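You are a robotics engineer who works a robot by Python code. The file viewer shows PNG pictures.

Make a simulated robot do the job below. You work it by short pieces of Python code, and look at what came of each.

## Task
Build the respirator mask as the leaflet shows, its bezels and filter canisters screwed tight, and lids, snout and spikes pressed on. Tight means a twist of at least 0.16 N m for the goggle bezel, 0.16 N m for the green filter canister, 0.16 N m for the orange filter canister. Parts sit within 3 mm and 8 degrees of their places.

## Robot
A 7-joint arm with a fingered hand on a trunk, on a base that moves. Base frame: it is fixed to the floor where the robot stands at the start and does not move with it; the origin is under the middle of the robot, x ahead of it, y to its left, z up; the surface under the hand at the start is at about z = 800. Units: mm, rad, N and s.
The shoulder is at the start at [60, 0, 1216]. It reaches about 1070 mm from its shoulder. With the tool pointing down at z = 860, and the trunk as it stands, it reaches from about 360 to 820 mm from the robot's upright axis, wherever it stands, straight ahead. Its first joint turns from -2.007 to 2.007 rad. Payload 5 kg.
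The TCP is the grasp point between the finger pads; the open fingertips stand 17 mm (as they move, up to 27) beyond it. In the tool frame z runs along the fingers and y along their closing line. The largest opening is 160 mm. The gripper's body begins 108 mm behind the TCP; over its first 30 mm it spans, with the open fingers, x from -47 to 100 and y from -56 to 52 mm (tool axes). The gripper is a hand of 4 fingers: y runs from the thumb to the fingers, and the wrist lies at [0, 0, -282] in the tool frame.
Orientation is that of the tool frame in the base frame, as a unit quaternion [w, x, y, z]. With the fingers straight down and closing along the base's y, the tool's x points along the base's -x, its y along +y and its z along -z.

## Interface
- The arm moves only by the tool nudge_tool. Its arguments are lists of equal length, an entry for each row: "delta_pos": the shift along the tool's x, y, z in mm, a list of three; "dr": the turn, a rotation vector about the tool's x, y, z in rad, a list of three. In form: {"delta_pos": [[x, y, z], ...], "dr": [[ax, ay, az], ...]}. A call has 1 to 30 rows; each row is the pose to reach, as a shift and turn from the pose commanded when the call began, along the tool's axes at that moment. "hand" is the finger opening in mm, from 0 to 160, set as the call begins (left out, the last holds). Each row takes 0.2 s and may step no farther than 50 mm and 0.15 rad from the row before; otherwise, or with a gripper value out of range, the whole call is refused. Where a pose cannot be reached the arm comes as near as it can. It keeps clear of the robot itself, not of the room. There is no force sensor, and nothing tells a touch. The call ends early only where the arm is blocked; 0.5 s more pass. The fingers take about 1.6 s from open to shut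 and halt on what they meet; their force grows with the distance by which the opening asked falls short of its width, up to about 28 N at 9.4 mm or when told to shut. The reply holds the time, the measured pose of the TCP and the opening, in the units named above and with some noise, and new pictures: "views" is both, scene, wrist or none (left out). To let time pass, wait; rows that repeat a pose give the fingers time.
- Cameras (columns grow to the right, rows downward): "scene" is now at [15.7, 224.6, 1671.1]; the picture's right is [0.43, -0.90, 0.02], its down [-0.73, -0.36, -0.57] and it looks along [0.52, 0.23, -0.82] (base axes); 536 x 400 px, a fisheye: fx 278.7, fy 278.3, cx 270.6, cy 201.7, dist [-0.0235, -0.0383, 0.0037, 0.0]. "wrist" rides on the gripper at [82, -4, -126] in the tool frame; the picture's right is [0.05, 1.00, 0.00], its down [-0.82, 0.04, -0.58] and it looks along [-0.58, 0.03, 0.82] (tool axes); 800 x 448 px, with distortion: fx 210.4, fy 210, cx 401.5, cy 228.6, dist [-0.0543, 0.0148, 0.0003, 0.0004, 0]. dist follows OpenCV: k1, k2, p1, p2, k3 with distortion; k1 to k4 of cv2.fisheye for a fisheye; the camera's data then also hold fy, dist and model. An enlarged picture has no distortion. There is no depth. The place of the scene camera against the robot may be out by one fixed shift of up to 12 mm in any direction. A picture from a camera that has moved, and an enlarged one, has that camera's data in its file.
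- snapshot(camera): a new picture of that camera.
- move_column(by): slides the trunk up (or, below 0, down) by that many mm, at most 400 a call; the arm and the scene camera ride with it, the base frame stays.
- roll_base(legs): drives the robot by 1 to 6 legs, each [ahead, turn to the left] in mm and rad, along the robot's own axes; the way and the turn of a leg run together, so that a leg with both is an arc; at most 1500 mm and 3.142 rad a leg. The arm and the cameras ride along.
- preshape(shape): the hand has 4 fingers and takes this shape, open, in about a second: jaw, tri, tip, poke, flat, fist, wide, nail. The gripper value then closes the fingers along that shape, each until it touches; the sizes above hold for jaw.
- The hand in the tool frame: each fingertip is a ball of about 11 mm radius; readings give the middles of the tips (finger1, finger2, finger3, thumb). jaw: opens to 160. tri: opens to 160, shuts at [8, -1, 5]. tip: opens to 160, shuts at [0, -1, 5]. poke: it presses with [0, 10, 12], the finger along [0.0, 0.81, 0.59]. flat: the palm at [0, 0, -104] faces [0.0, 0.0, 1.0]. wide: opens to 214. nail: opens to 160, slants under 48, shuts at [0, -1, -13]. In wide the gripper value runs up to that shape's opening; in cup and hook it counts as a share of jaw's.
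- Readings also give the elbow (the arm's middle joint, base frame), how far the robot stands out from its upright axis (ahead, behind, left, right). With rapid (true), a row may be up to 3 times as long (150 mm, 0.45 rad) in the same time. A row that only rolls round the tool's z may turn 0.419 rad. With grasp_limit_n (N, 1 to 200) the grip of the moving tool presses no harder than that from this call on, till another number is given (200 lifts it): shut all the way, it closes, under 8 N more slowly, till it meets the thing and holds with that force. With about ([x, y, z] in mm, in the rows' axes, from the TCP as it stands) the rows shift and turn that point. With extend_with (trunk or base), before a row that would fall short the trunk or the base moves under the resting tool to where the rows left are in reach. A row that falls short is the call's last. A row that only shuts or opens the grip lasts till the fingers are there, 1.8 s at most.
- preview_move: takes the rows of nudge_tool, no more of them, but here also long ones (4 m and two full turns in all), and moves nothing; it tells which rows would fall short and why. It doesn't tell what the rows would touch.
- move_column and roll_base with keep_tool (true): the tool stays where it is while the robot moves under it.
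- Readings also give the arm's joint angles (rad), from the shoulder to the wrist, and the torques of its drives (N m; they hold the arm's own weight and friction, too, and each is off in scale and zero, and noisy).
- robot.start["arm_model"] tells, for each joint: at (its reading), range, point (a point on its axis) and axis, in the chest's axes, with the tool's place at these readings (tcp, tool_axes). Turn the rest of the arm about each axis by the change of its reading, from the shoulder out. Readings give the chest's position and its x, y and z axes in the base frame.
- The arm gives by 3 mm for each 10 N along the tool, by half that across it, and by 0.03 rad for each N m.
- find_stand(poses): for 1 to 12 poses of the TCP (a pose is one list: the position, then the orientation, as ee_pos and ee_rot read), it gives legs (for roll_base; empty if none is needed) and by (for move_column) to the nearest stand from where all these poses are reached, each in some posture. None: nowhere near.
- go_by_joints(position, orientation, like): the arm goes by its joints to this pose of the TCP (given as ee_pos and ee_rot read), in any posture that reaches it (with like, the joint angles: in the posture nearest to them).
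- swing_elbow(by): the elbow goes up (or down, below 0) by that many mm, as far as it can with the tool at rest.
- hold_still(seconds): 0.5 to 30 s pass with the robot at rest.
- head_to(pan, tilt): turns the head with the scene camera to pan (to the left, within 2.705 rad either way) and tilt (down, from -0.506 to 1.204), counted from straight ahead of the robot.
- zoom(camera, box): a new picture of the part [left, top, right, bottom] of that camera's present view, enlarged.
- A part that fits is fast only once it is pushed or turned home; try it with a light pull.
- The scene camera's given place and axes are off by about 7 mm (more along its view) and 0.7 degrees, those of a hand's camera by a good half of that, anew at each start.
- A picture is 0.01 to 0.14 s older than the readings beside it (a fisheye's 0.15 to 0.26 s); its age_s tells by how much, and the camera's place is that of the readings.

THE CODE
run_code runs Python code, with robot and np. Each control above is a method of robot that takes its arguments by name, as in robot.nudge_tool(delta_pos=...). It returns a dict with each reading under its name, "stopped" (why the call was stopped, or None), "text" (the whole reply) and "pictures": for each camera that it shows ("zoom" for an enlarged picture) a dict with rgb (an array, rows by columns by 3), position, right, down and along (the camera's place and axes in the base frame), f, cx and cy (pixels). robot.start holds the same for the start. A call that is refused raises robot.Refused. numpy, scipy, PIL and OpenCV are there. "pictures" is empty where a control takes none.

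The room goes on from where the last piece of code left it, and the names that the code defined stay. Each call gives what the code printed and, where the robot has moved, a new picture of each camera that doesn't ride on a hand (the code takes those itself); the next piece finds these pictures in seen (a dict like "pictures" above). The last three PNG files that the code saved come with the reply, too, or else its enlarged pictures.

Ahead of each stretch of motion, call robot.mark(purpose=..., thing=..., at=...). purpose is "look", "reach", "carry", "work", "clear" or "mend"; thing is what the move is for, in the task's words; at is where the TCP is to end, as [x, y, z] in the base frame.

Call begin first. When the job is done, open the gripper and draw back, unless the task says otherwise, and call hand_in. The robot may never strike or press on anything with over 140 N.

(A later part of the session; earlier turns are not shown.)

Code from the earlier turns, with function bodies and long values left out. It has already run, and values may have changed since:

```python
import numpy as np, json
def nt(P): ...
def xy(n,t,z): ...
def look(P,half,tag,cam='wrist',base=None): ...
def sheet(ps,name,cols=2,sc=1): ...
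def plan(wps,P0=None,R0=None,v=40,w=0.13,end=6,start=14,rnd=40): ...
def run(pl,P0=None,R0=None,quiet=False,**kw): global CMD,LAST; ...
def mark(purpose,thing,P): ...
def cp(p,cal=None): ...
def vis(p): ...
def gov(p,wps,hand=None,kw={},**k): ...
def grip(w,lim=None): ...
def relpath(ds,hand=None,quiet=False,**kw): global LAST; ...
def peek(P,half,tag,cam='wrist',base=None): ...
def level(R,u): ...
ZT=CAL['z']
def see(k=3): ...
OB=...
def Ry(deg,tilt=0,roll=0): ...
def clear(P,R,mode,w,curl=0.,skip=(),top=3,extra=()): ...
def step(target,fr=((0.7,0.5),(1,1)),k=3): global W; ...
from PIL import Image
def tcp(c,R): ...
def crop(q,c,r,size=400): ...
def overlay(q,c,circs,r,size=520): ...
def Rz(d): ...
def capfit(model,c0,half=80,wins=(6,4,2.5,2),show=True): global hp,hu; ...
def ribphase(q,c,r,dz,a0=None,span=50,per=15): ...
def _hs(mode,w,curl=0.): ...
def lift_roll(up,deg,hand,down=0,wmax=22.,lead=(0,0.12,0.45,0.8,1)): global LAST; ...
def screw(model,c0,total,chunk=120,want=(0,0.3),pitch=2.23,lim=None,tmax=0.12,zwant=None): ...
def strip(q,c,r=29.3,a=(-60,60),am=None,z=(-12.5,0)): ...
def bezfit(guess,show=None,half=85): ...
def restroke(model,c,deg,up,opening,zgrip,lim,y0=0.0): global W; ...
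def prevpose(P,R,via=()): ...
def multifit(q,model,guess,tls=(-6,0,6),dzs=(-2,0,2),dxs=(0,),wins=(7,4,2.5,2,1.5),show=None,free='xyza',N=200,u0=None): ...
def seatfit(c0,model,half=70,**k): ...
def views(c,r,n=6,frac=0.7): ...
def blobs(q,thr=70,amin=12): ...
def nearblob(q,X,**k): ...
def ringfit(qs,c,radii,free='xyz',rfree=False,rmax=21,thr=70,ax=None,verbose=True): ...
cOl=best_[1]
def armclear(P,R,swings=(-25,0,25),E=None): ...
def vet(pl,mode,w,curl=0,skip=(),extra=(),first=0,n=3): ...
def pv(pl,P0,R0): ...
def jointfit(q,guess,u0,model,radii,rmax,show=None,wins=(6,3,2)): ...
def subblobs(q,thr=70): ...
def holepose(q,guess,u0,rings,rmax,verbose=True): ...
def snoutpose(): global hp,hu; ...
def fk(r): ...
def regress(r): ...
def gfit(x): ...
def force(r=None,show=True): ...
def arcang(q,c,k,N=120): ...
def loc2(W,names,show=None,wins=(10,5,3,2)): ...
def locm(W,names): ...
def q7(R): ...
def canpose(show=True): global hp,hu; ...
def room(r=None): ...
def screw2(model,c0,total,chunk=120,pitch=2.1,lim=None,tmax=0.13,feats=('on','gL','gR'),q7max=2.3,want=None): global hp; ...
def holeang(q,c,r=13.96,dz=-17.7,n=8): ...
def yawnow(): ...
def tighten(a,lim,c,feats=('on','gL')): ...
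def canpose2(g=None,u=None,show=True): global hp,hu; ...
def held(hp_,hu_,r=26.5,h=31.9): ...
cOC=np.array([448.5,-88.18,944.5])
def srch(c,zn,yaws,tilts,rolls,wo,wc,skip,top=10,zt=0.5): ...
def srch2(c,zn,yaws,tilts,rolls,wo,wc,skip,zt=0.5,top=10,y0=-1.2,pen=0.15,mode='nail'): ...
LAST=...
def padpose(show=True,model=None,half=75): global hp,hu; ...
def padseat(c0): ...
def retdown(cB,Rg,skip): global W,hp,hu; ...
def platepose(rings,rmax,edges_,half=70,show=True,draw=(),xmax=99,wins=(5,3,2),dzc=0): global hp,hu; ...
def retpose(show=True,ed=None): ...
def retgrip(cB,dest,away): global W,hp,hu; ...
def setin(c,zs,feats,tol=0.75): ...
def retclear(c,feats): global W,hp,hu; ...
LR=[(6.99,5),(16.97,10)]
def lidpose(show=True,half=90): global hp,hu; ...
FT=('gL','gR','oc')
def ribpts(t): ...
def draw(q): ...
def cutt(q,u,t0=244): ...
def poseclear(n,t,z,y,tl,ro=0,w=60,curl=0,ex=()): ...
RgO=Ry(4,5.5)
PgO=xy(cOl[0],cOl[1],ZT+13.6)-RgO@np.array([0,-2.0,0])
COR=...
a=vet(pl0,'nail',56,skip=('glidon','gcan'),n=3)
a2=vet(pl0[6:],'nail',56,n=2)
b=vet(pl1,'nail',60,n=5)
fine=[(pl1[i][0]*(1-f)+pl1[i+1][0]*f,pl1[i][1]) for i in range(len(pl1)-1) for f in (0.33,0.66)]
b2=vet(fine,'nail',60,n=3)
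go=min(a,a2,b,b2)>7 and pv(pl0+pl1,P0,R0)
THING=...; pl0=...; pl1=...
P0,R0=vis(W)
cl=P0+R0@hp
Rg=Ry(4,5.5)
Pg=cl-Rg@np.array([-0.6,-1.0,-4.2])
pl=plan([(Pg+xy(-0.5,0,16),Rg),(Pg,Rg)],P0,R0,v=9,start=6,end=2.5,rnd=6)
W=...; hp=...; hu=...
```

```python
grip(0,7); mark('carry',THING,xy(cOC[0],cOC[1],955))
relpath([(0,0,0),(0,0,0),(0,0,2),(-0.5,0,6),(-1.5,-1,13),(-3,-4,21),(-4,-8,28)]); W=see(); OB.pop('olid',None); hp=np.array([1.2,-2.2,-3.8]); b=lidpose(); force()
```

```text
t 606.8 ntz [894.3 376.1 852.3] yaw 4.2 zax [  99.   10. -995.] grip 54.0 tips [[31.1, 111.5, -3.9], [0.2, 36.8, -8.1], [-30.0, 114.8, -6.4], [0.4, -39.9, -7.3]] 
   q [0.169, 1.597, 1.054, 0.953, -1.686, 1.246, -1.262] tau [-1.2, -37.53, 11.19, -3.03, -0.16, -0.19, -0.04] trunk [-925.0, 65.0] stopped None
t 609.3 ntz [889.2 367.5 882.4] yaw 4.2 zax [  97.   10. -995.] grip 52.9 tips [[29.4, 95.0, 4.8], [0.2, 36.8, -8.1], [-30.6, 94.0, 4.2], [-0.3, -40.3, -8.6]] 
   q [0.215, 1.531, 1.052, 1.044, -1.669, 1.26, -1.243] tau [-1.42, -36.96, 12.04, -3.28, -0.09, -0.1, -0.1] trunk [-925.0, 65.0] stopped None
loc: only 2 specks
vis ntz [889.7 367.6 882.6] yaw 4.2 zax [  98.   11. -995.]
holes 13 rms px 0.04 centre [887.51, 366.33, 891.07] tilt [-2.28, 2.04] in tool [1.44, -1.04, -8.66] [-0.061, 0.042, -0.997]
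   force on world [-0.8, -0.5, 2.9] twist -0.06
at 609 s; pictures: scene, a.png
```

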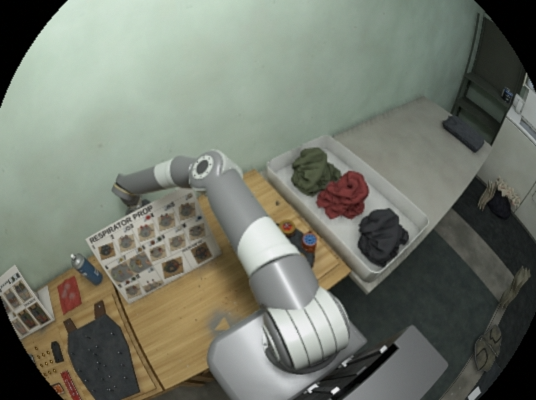

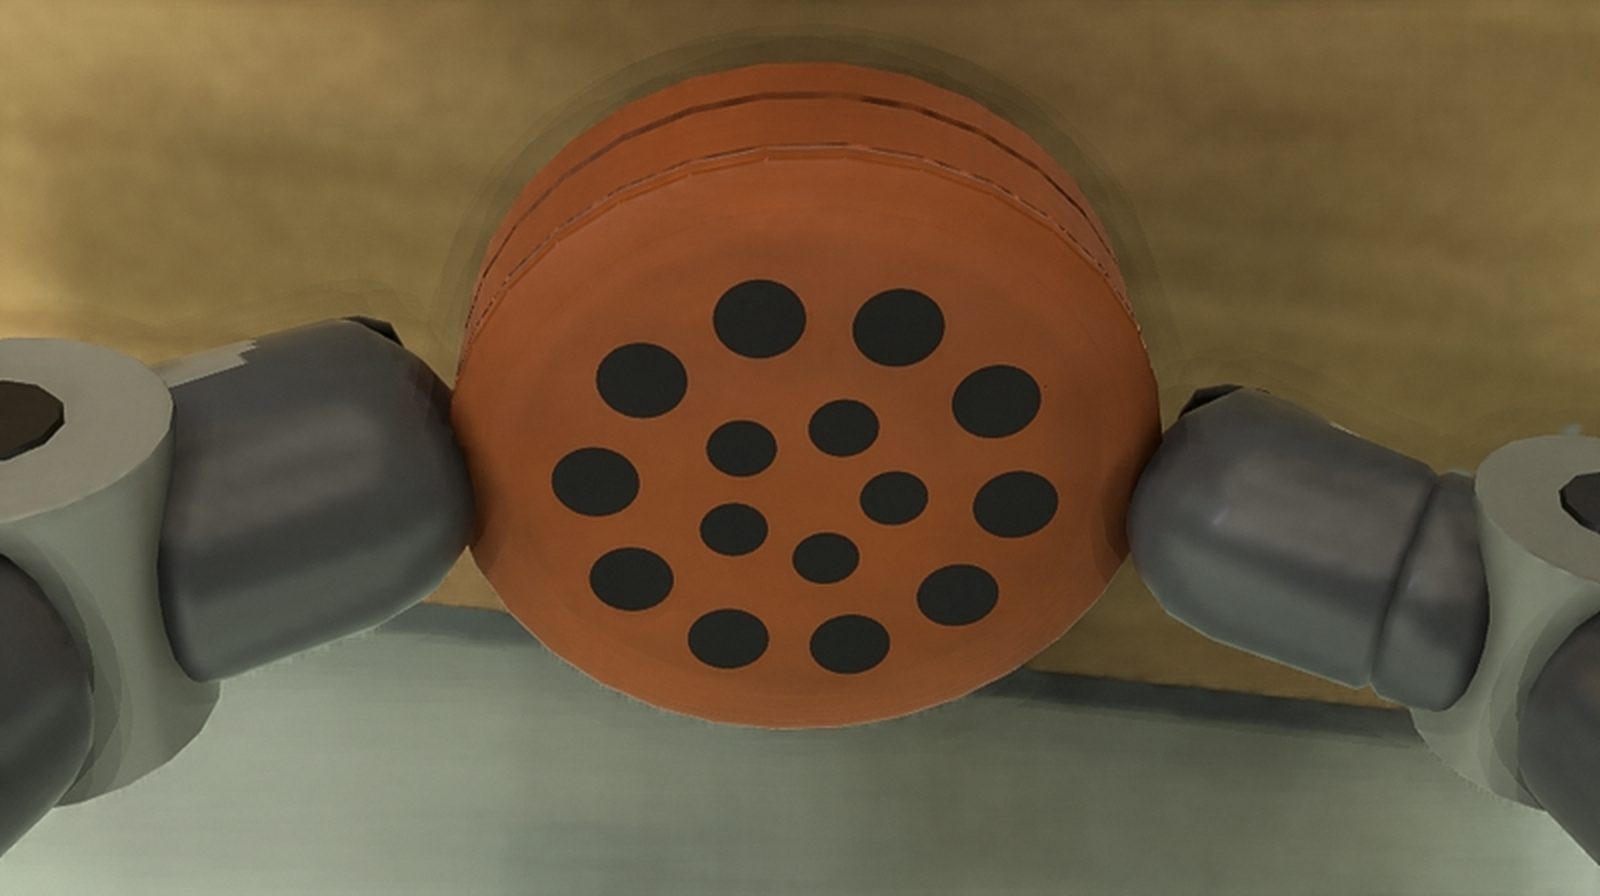

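```python
hp0=hp.copy(); hu0=hu.copy(); P0,R0=vis(W)
pl=plan(COR[5::-1][:5]+[(xy(866,45,905),Ry(3,5))],P0,R0,v=24,start=8,end=10,rnd=20)
a=vet(pl,'nail',53,curl=1,extra=held(hp,hu,28.8,18.2),n=4)
fine=[(pl[i][0]*(1-f)+pl[i+1][0]*f,pl[i][1]) for i in range(len(pl)-1) for f in (0.33,0.66)]; b2=vet(fine,'nail',53,curl=1,n=3)
if min(a,b2)>8 and pv(pl,P0,R0):
    run(pl,P0,R0); W=see(); b=lidpose(); print('creep',(hp-hp0).round(2),(hu-hu0).round(3)); force()
```

```text
16 rows [(('palm/wall', 12.1), 3), (('cam/rib', 12.3), 4), (('palm/wall', 13.0), 5), (('box/wall', 13.6), 0)] arm/leaflet 33.3
30 rows [(('cam/rib', 11.2), 6), (('cam/rib', 11.3), 7), (('palm/wall', 12.3), 8)] arm/leaflet 35.0
every row is in reach
t 613.4 ntz [866.9  43.7 903.3] yaw 3.0 zax [  87.    8. -996.] grip 52.9 tips [[29.4, 95.0, 4.8], [0.2, 36.8, -8.1], [-30.6, 94.0, 4.2], [-0.3, -40.3, -8.6]] 
   q [0.693, 1.408, 0.934, 1.164, -1.459, 1.159, -1.656] tau [-1.24, -36.39, 11.8, -4.32, -0.12, -0.14, -0.04] trunk [-925.0, 65.0] stopped None
loc 11 specks, good 11 shift [-1.6 -0.9  0.8] [-0.  -0.3 -2.7] sd [0.14, 0.1, 0.06]
vis ntz [865.9  44.4 902.3] yaw 3.2 zax [  87.    6. -996.]
holes 15 rms px 0.05 centre [863.75, 43.21, 910.86] tilt [-1.58, 2.37] in tool [1.48, -1.03, -8.69] [-0.062, 0.044, -0.997]
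creep [ 0.  0. -0.] [-0.  0.  0.]
   force on world [-0.4, -0.4, 2.2] twist -0.01
at 613 s; pictures: scene, a.png
```

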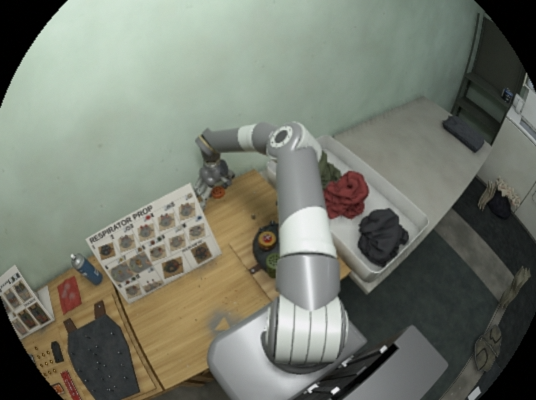

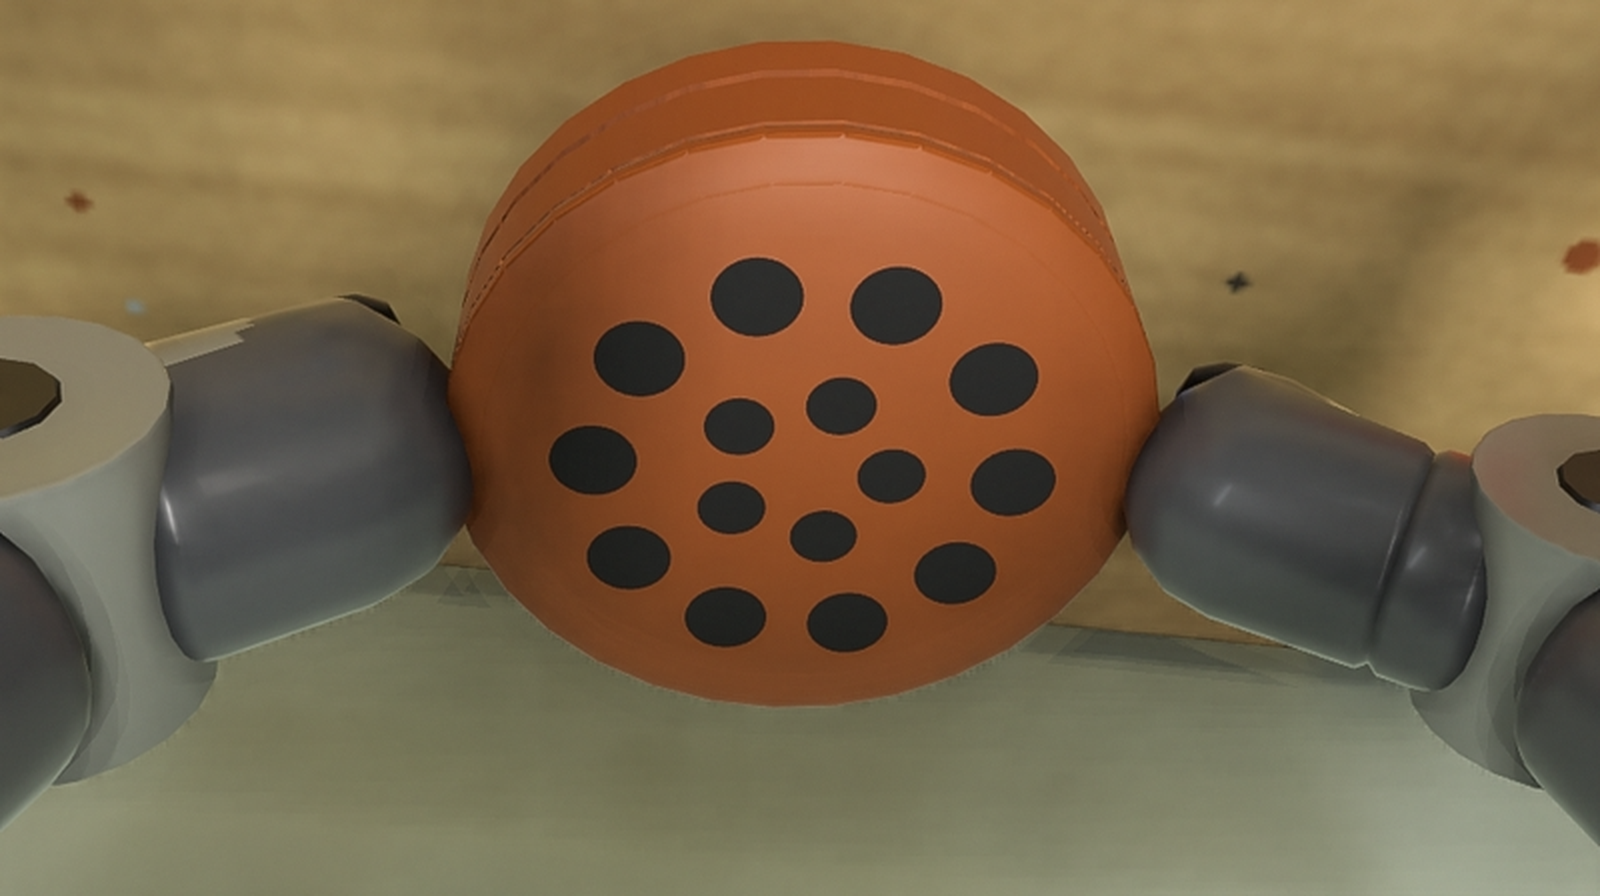

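```python
ims=[]
for nm,c,ids in (('sp1',(706,-25,ZT+7),None),('sp2',(704,-148,ZT+7),None)):
    vs=views(np.array(c,float),14,n=6,frac=0.95); globals()['V'+nm]=vs
    for q in vs[:6]: ims.append(overlay(q,np.array([c[0],c[1],ZT+12]),[],20,size=330))
    for _ in range(6-len(vs[:6])): ims.append(np.zeros((330,330,3),np.uint8))
for nm,c in (('pL',(604.6,7.3,905)),('pR',(603,-39,905))):
    vs=views(np.array(c,float),12,n=6,frac=0.95); globals()['V'+nm]=vs
    for q in vs[:6]: ims.append(overlay(q,np.array(c),[],15,size=330))
sheet(ims,'a.png',cols=6)
for y in (55,60,65,70,-122,-130,-195,-205,-215):
    R=level(Ry(y,3.5,2.5),hu); P=tcp((cOC[0],cOC[1],954.5),R); print(y,clear(P,R,'nail',53,1,skip=('ocan','oknob'),top=2),clear(P,R,'nail',60,0,skip=('ocan','oknob'),top=1))
```

```text
[(302, 'w99', [702.0, -34.0, 1023.0]), (269, 'w189', [644.0, 82.0, 1001.0]), (247, 'w16', [704.0, -124.0, 999.0]), (243, 'w35', [765.0, -18.0, 988.0]), (134, 'w83', [512.0, -53.0, 1092.0]), (114, 'w57', [479.0, -0.0, 1074.0])]
[(268, 'w16', [704.0, -124.0, 999.0]), (261, 'w99', [702.0, -34.0, 1023.0]), (218, 'w189', [644.0, 82.0, 1001.0]), (176, 'w35', [765.0, -18.0, 988.0]), (108, 'w2', [634.0, -10.0, 1140.0]), (99, 'w46', [439.0, 195.0, 1014.0])]
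[(282, 'w35', [765.0, -18.0, 988.0]), (152, 'w2', [634.0, -10.0, 1140.0]), (151, 'w57', [479.0, -0.0, 1074.0]), (137, 'w83', [512.0, -53.0, 1092.0]), (128, 'w46', [439.0, 195.0, 1014.0]), (124, 'w19', [529.0, 29.0, 1086.0])]
[(493, 'w189', [644.0, 82.0, 1001.0]), (166, 'w2', [634.0, -10.0, 1140.0]), (158, 'w83', [512.0, -53.0, 1092.0]), (139, 'w46', [439.0, 195.0, 1014.0]), (136, 'w57', [479.0, -0.0, 1074.0]), (131, 'w59', [485.0, -123.0, 1072.0])]
55 [('spare/snt2', -1.1), ('spare/snt3', -0.6)] [('finger/snt3', 19.6)]
60 [('spare/snt2', 4.2), ('spare/snt3', 4.6)] [('finger/snt2', 23.2)]
65 [('spare/snt2', 10.6), ('spare/snt', 10.9)] [('thumbnail/oboss', 23.6)]
70 [('spare/snt', 16.8), ('spare/snt2', 17.4)] [('thumb/gR', 21.7)]
-122 [('spare/gR', 15.0), ('spare/gRb', 19.1)] [('thumb/snt3', 20.3)]
-130 [('thumb/snt3', 13.6), ('thumb/snt2', 15.7)] [('thumb/snt3', 13.8)]
-195 [('thumb/snt3', 22.9), ('thumb/snt2', 23.4)] [('thumbnail/dome', 18.5)]
-205 [('thumbnail/dome', 24.6), ('thumbnail/oboss', 25.2)] [('thumbnail/dome', 17.6)]
-215 [('thumb/gR', 22.7), ('thumbnail/dome', 24.3)] [('thumbnail/dome', 17.2)]
at 613 s; pictures: a.png
```

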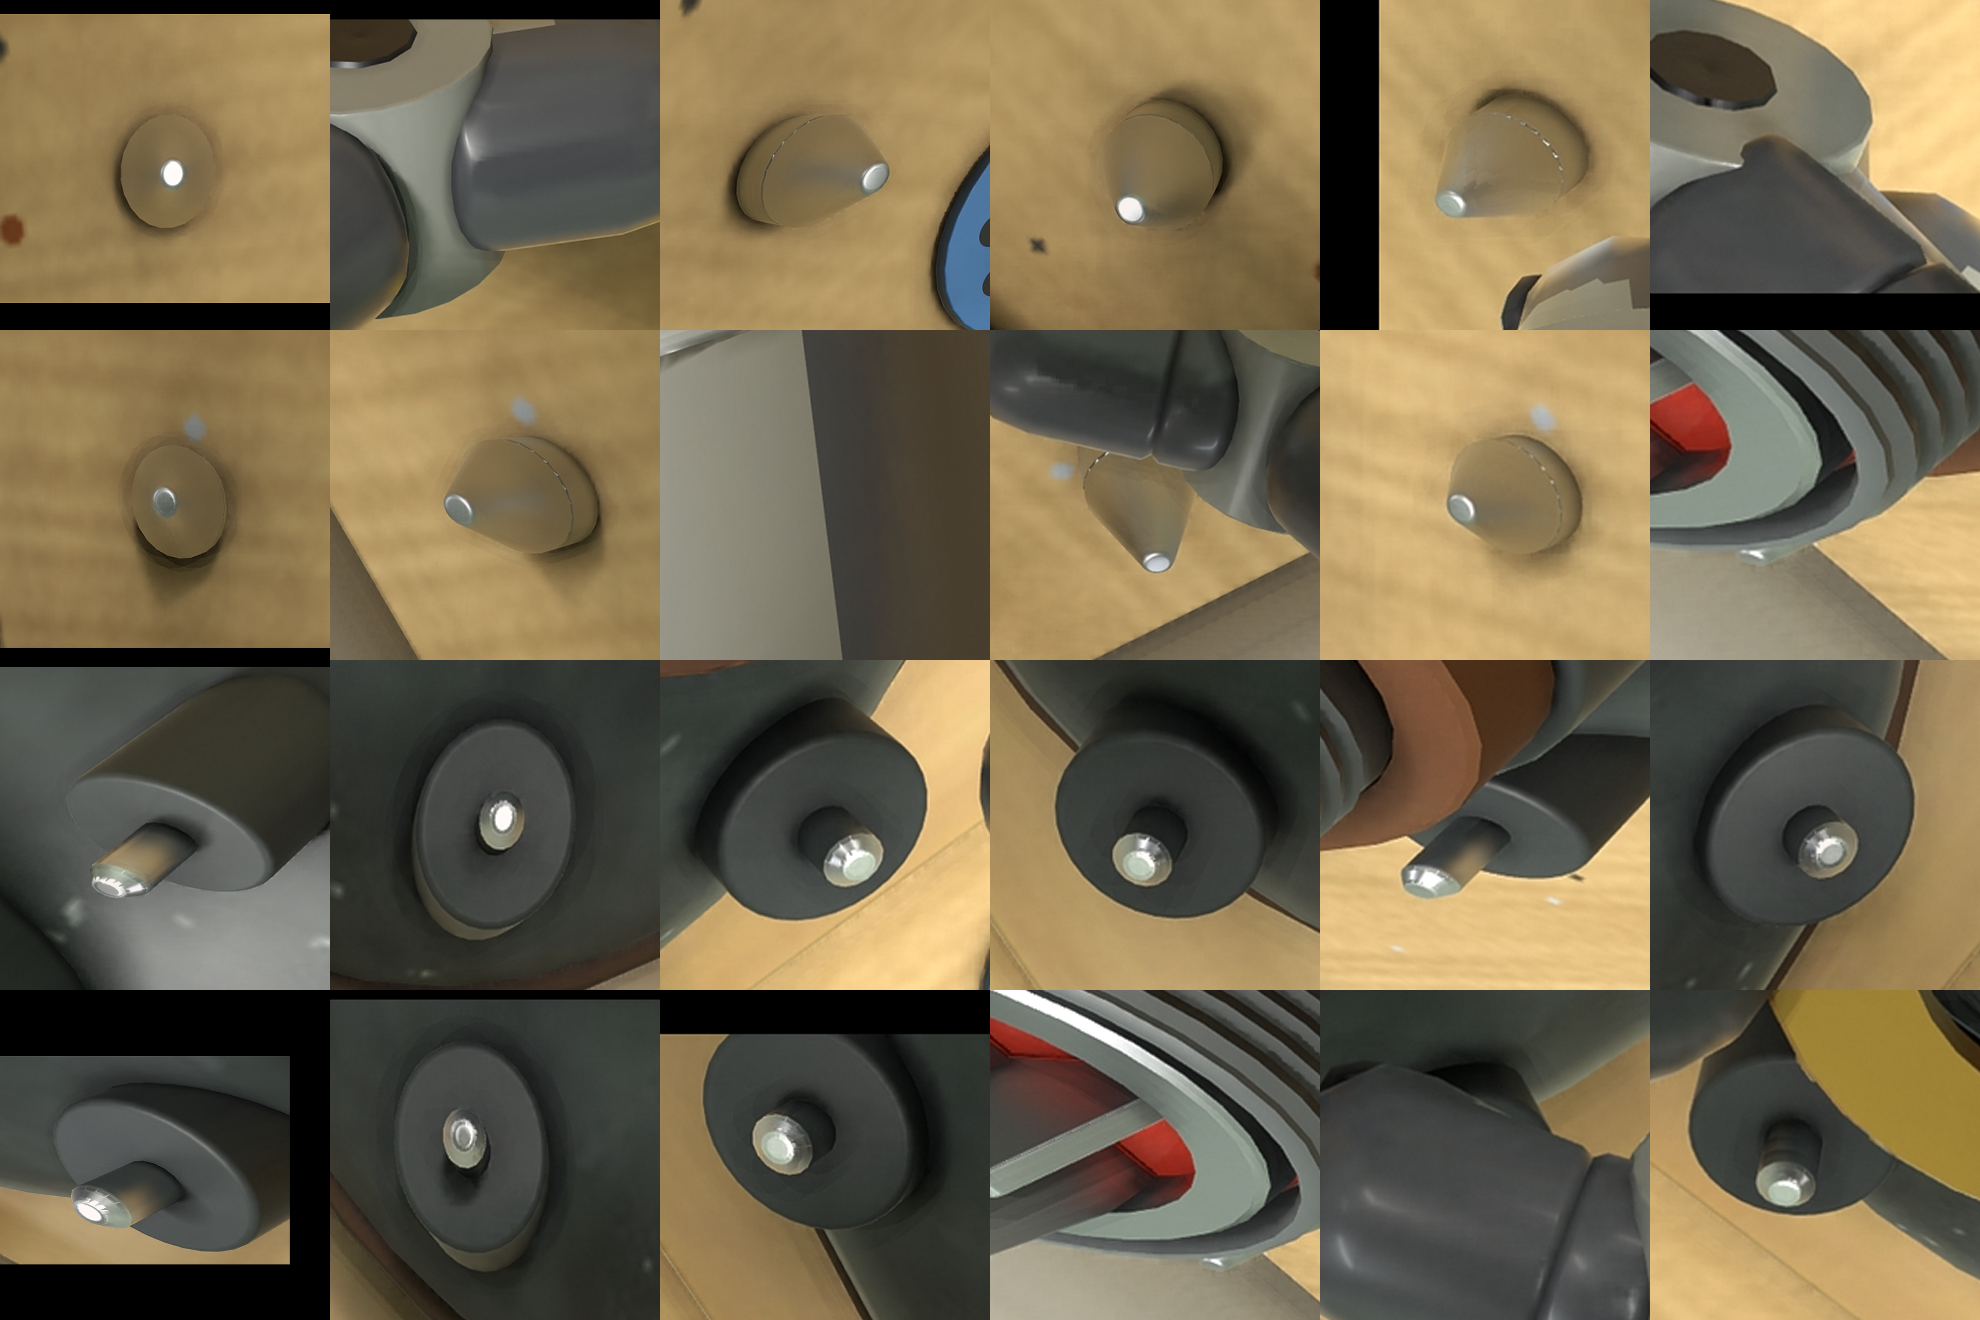

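```python
P0,R0=vis(W)
Rt=level(Ry(66,3.5,2.5),hu); Pt=tcp((cOC[0],cOC[1],972),Rt)
pl=plan([(xy(830,0,925),R0),(xy(700,-60,985),level(Ry(25,3.5,2.5),hu)),(xy(570,-95,1000),level(Ry(50,3.5,2.5),hu)),(Pt+xy(22,-3,24),Rt),(Pt,Rt)],P0,R0,v=28,w=0.11,start=7,end=5,rnd=30)
if vet(pl,'nail',53,curl=1,extra=held(hp,hu,28.8,18.2),n=3)>5 and pv(pl+[(Pt-[0,0,25],Rt)],P0,R0):
    run(pl,P0,R0); W=see(); FT=('gL','gR'); loc2(W,FT,wins=(16,10,5,3,2)); b=lidpose(); print('bottom',b,'off',b-cOC); force()
```

```text
21 rows [(('held/ocan', 9.3), 20), (('held/oknob', 12.8), 19), (('held/oknob', 13.6), 18)] arm/leaflet 98.6
every row is in reach
t 617.9 ntz [449.1 -83.2 965.3] yaw 65.7 zax [ -18.   77. -997.] grip 53.1 tips [[29.4, 95.0, 4.8], [0.2, 36.5, -8.1], [-30.6, 94.0, 4.2], [-0.4, -38.9, -9.1]] 
   q [1.716, 1.012, 1.018, 2.199, -1.497, 0.981, -2.843] tau [-1.09, -23.04, 10.81, -2.05, 0.07, 0.16, -0.03] trunk [-925.0, 65.0] stopped None
loc 18 specks, good 18 shift [-0.5  1.   0.1] [-0.5 -0.9  0.9] sd [0.1, 0.09, 0.13]
vis ntz [449.3 -83.5 964.5] yaw 65.8 zax [ -18.   78. -997.]
loc2 [('gL', 58), ('gL', 46), ('gR', 21), ('gR', 32)] inl 0.97 shift [ 0.1 -0.1 -0.1] [-0.3 -0.2 -0. ]
vis ntz [449.4 -83.7 964.4] yaw 65.8 zax [ -18.   77. -997.]
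holes 15 rms px 0.08 centre [448.81, -85.65, 972.48] tilt [-1.81, 0.58] in tool [1.55, 0.12, -8.19] [-0.059, 0.081, -0.995]
bottom [449.4 -85.8 954.3] off [0.9 2.4 9.8]
   force on world [-0.4, -0.1, 2.4] twist 0.02
at 618 s; pictures: scene, a.png
```

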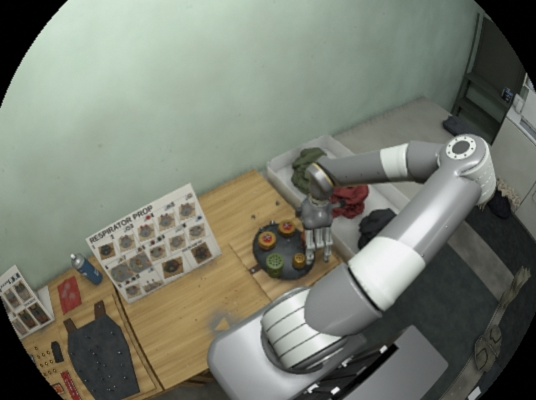

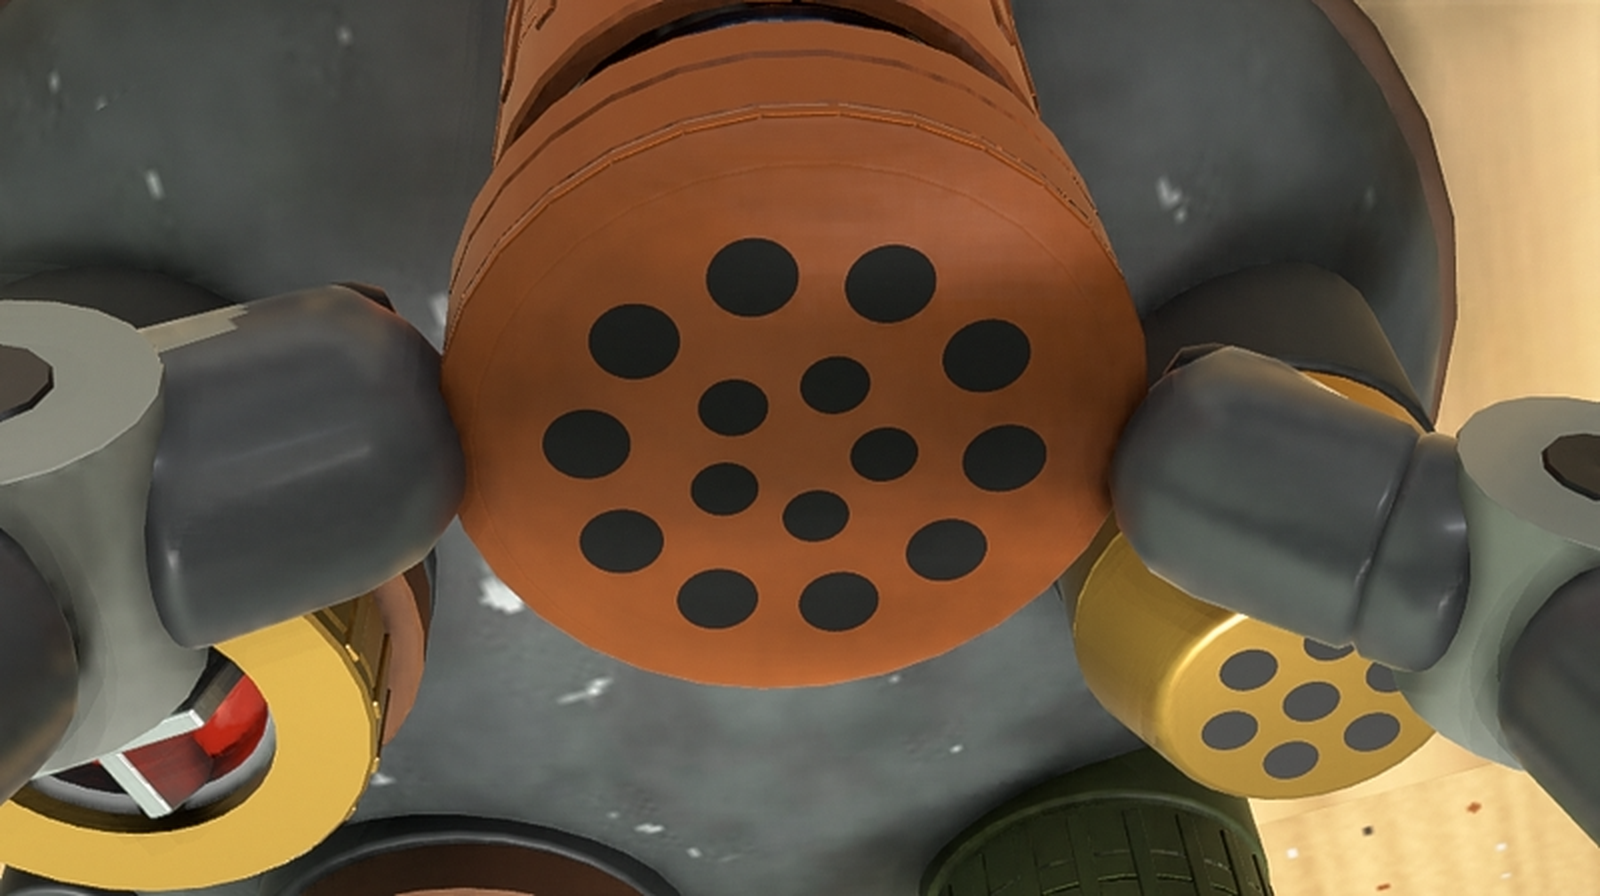

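```python
P,R=vis(W); Rt=level(R,hu); gov(W,[(tcp((cOC[0],cOC[1],964.8),Rt),Rt)],v=5,start=3,end=2)
W=see(); loc2(W,FT,wins=(10,5,3,2)); b=lidpose(); print('off',(b-cOC).round(2)); F,tw=force()
```

```text
t 618.8 ntz [449.1 -86.7 955.9] yaw 66.0 zax [ -51.   84. -995.] grip 53.1 tips [[29.4, 95.0, 4.8], [0.2, 36.5, -8.1], [-30.6, 94.0, 4.2], [-0.4, -38.9, -9.1]] 
   q [1.681, 1.026, 0.991, 2.169, -1.494, 1.005, -2.864] tau [-1.15, -23.87, 10.43, -2.04, -0.06, 0.24, -0.03] trunk [-925.0, 65.0] stopped None
loc 17 specks, good 17 shift [ 0.7  0.4 -0.8] [ 0.7 -1.1  1.2] sd [0.09, 0.07, 0.11]
vis ntz [449.  -85.9 956.7] yaw 66.2 zax [ -49.   83. -995.]
loc2 [('gL', 59), ('gL', 46), ('gR', 24), ('gR', 36)] inl 0.98 shift [ 0.  -0.2 -0.1] [-0.1 -0.2 -0.3]
vis ntz [449.1 -86.1 956.6] yaw 66.1 zax [ -49.   83. -995.]
holes 15 rms px 0.07 centre [448.74, -88.12, 964.68] tilt [-0.1, 0.27] in tool [1.55, 0.13, -8.17] [-0.059, 0.082, -0.995]
off [ 0.3 -0.   2. ]
   force on world [-0.6, -0.6, 1.7] twist 0.00
at 619 s; pictures: scene, a.png
```

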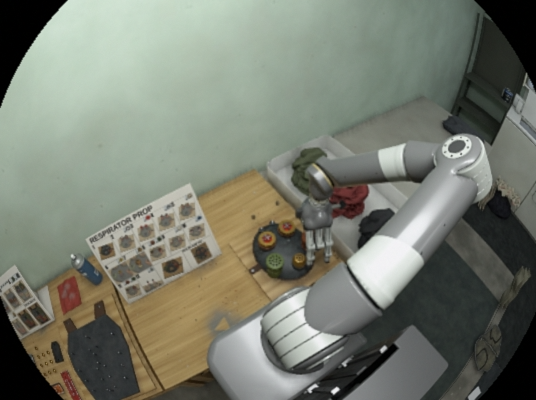

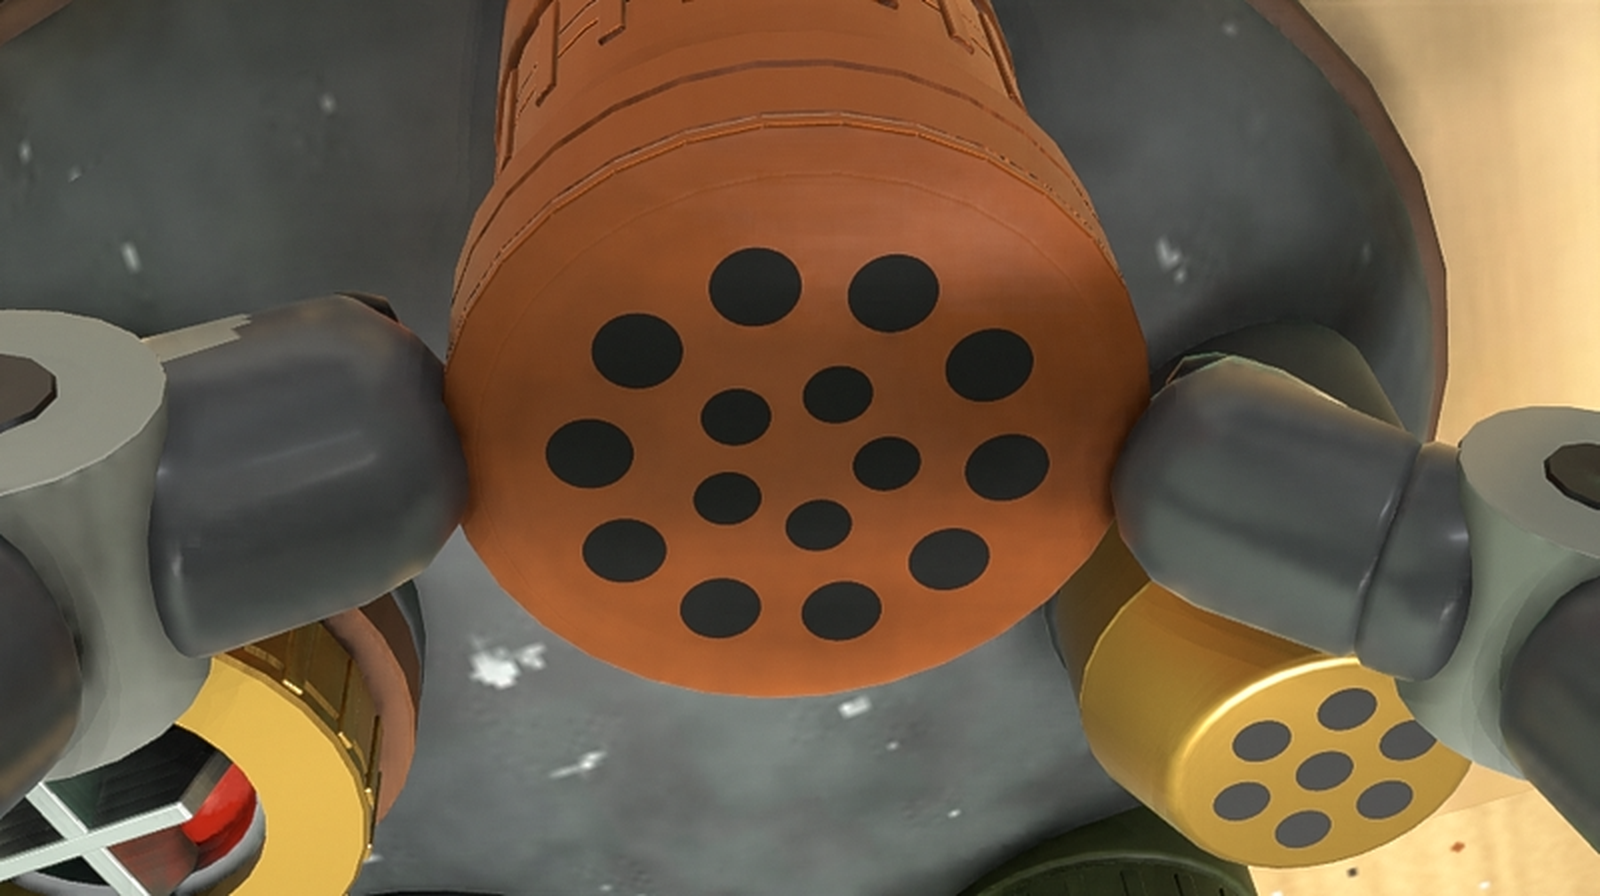

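```python
off=step((cOC[0],cOC[1],958.5),fr=((0.7,0.25),(0.7,0.5),(0.7,0.8),(0.7,1))); loc2(W,FT,wins=(10,5,3,2)); b=lidpose(); print('off',(b-cOC).round(2)); F,tw=force()
```

```text
t 619.9 ntz [447.2 -84.9 950.5] yaw 66.0 zax [ -51.   84. -995.] grip 52.8 tips [[29.4, 95.0, 4.8], [-1.0, 35.7, -8.4], [-30.6, 94.0, 4.2], [-0.4, -38.9, -9.1]] 
   q [1.682, 1.044, 0.991, 2.169, -1.517, 1.011, -2.852] tau [-1.32, -23.29, 10.67, -1.95, 0.01, 0.13, -0.05] trunk [-925.0, 65.0] stopped None
loc 16 specks, good 16 shift [ 1.   0.3 -0.4] [-0.5  1.1 -1.9] sd [0.08, 0.07, 0.1]
vis ntz [448.4 -85.6 950.1] yaw 66.1 zax [ -50.   82. -995.]
   held point [448.08, -87.67, 958.19] off [-0.42, 0.51, -0.31]
loc2 [('gL', 59), ('gL', 47), ('gR', 29), ('gR', 36)] inl 0.98 shift [-0.1 -0.2 -0. ] [-0.1 -0.3 -0.1]
vis ntz [448.4 -85.9 950.1] yaw 66.1 zax [ -49.   82. -995.]
holes 15 rms px 0.07 centre [448.43, -88.14, 958.85] tilt [-0.5, 0.41] in tool [1.57, -0.25, -8.91] [-0.058, 0.089, -0.994]
off [ 0.1 -0.1 -3.9]
   force on world [-0.1, -0.3, 1.2] twist -0.00
at 620 s; pictures: scene, a.png
```

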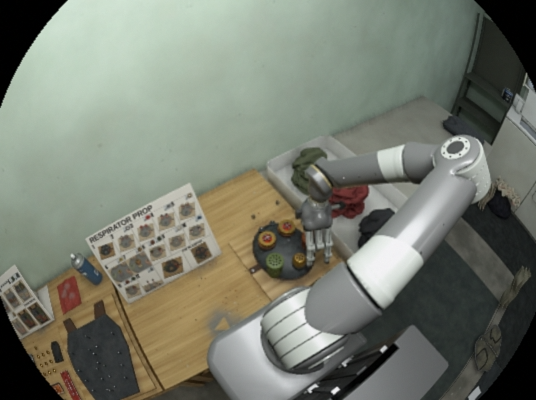

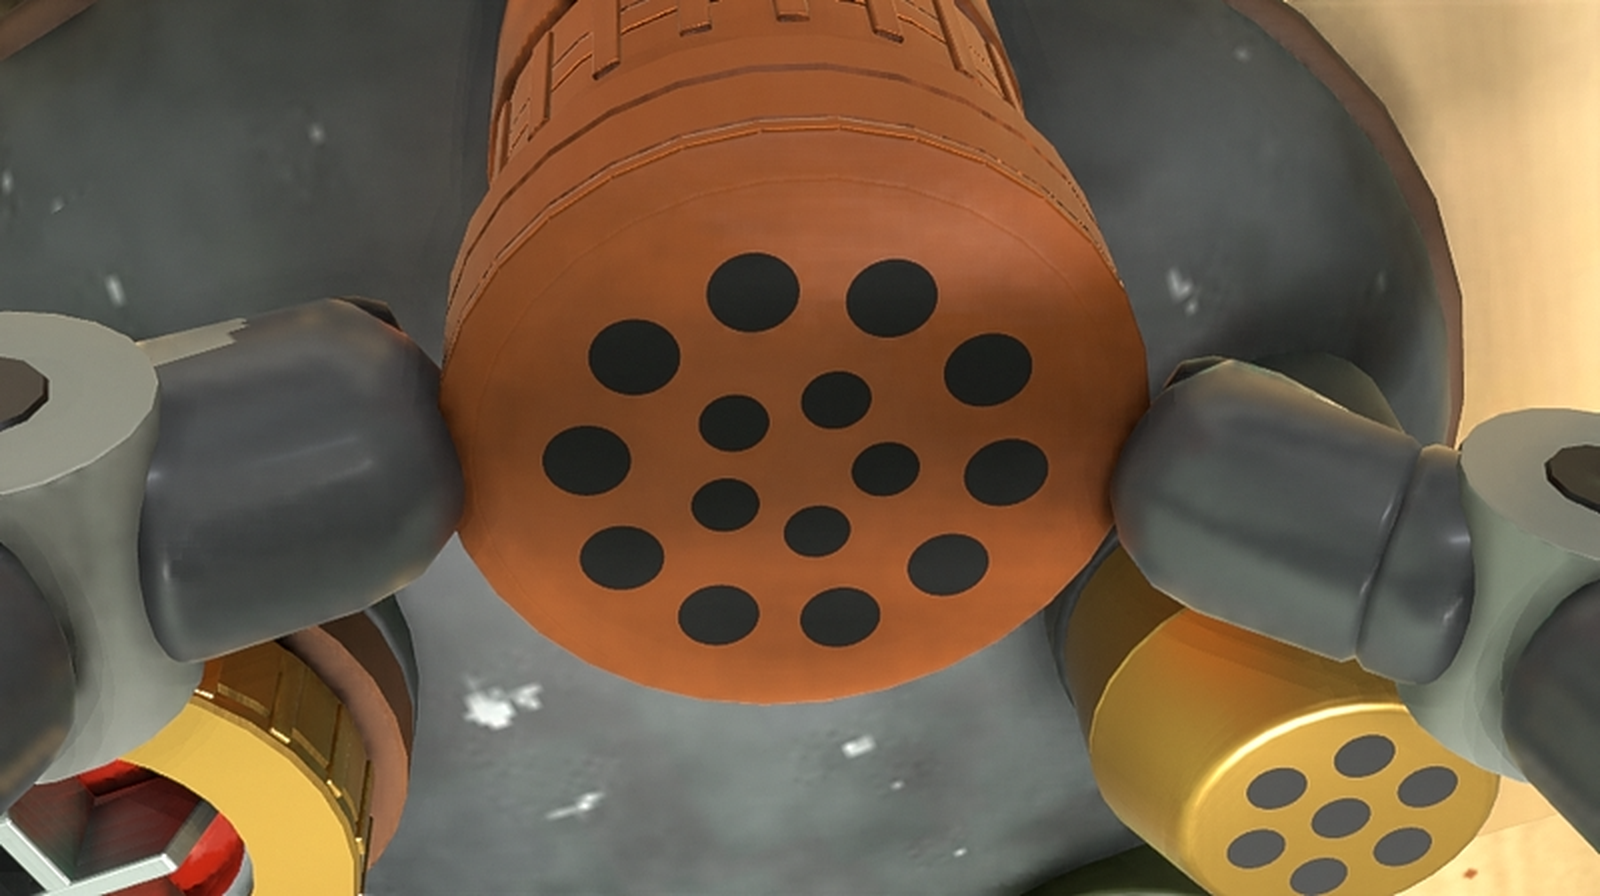

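```python
mark('work',THING,xy(cOC[0],cOC[1],946))
relpath([(0,0,-1.5),(0,0,-3.5),(0,0,-5.5),(0,0,-7.5),(0,0,-9.5),(0,0,-9.5)],grasp_limit_n=20); W=see(); loc2(W,FT,wins=(10,5,3,2)); b=lidpose(); print('off',(b-cOC).round(2)); F,tw=force()
```

```text
t 621.1 ntz [447.6 -85.  945.1] yaw 66.0 zax [ -51.   82. -995.] grip 50.3 tips [[29.4, 94.1, 4.3], [0.3, 34.4, -10.8], [-30.3, 95.0, 3.8], [-0.1, -38.8, -10.9]] 
   q [1.672, 1.052, 0.976, 2.164, -1.525, 1.004, -2.843] tau [-1.21, -20.85, 8.0, -1.41, -0.46, -0.38, -0.05] trunk [-925.0, 65.0] stopped None
loc 14 specks, good 14 shift [ 0.9  1.5 -0.9] [ 0.   1.  -0.5] sd [0.1, 0.08, 0.12]
vis ntz [447.5 -85.  944.5] yaw 66.1 zax [ -52.   82. -995.]
loc2 [('gL', 59), ('gL', 47), ('gR', 38), ('gR', 30)] inl 0.98 shift [ 0.1 -0.1 -0. ] [-0.1 -0.2 -0.2]
vis ntz [447.6 -85.2 944.5] yaw 66.1 zax [ -52.   82. -995.]
holes 15 rms px 0.08 centre [448.35, -88.46, 956.49] tilt [-0.06, 0.13] in tool [2.02, -1.01, -12.28] [-0.056, 0.083, -0.995]
off [-0.1 -0.3 -6.2]
   force on world [0.9, -1.0, -10.2] twist -0.02
at 621 s; pictures: scene, a.png
```

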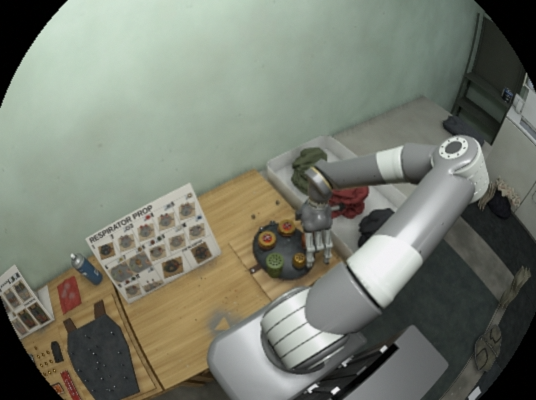

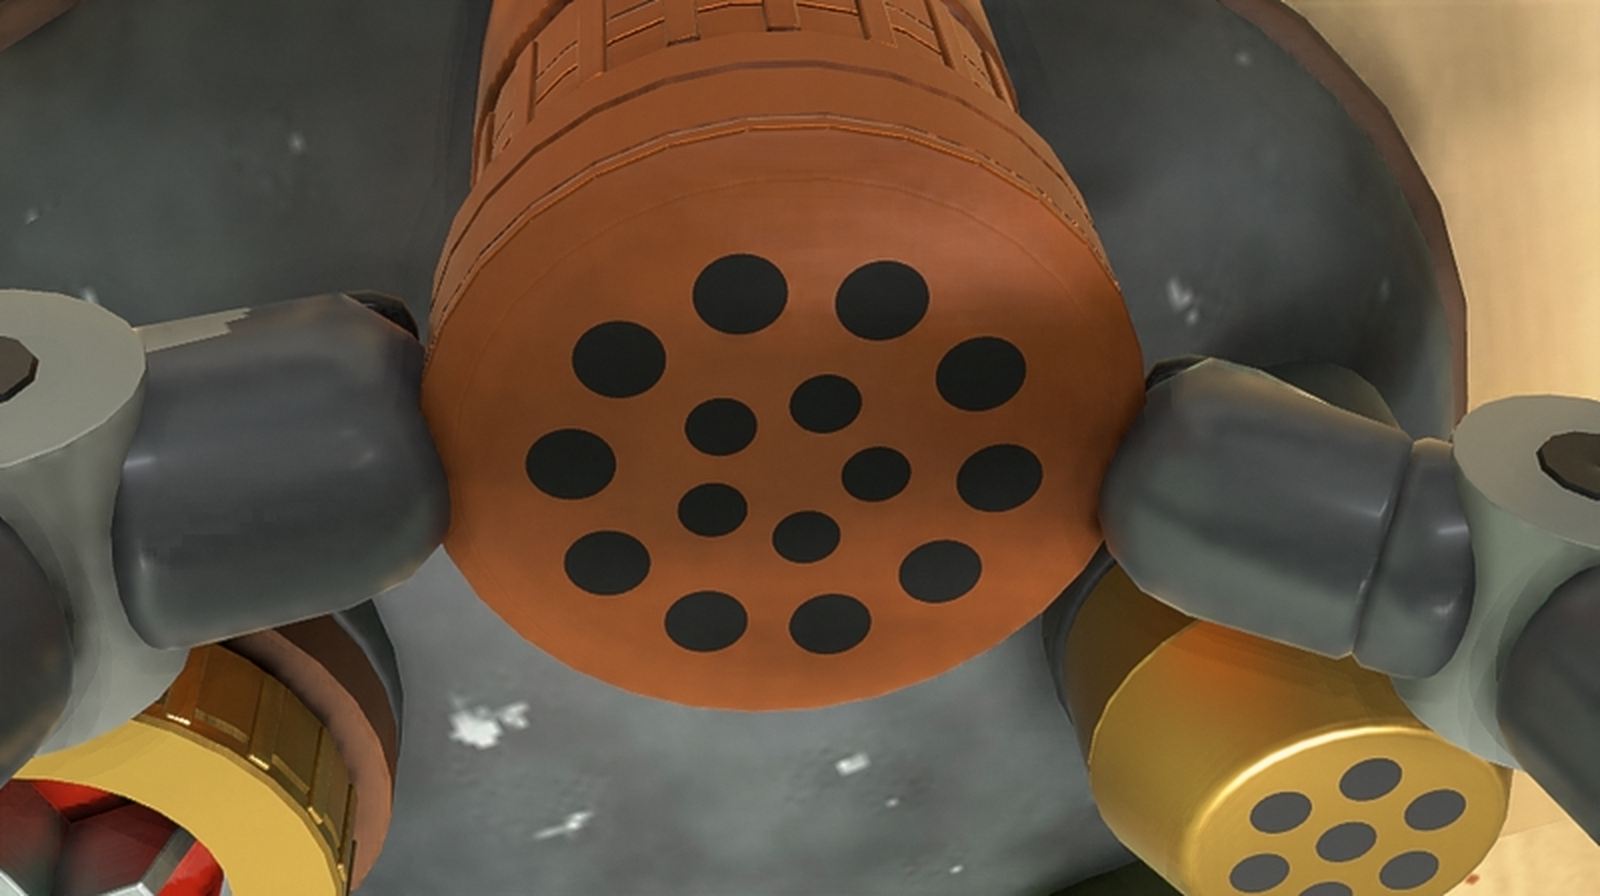

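```python
relpath([(0,0,-2),(0,0,-4.5),(0,0,-4.5)],grasp_limit_n=24); W=see(); loc2(W,FT,wins=(10,5,3,2)); b=lidpose(); print('off',(b-cOC).round(2)); F,tw=force(); P,R=vis(W); print(clear(P,R,'nail',50,1,skip=('ocan','oknob'),top=3))
```

```text
t 621.9 ntz [447.3 -84.7 941. ] yaw 66.0 zax [ -47.   77. -996.] grip 49.8 tips [[29.4, 94.1, 4.3], [-0.1, 36.5, -10.4], [-30.3, 95.0, 3.8], [-0.7, -38.1, -11.2]] 
   q [1.667, 1.056, 0.97, 2.164, -1.534, 0.995, -2.831] tau [-1.12, -19.42, 6.37, -1.22, -0.65, -0.49, -0.13] trunk [-925.0, 65.0] stopped None
loc 15 specks, good 15 shift [-0.4  0.7 -0.3] [-0.2  0.7  0.5] sd [0.08, 0.07, 0.11]
vis ntz [448.3 -84.8 941.7] yaw 66.1 zax [ -48.   79. -996.]
loc2 [('gL', 59), ('gL', 46), ('gR', 38), ('gR', 29)] inl 0.97 shift [-0.1 -0.2 -0.1] [-0.  -0.1 -0.3]
vis ntz [448.3 -85.  941.6] yaw 66.1 zax [ -48.   79. -996.]
holes 15 rms px 0.08 centre [448.41, -88.49, 956.54] tilt [0.06, 0.06] in tool [2.37, -0.42, -15.18] [-0.054, 0.076, -0.996]
off [-0.1 -0.3 -6.2]
   force on world [0.9, -1.2, -15.8] twist -0.09
[('spare/snt', 10.7), ('spare/snt3', 10.9), ('spare/snt2', 11.0)]
at 622 s; pictures: scene, a.png
```

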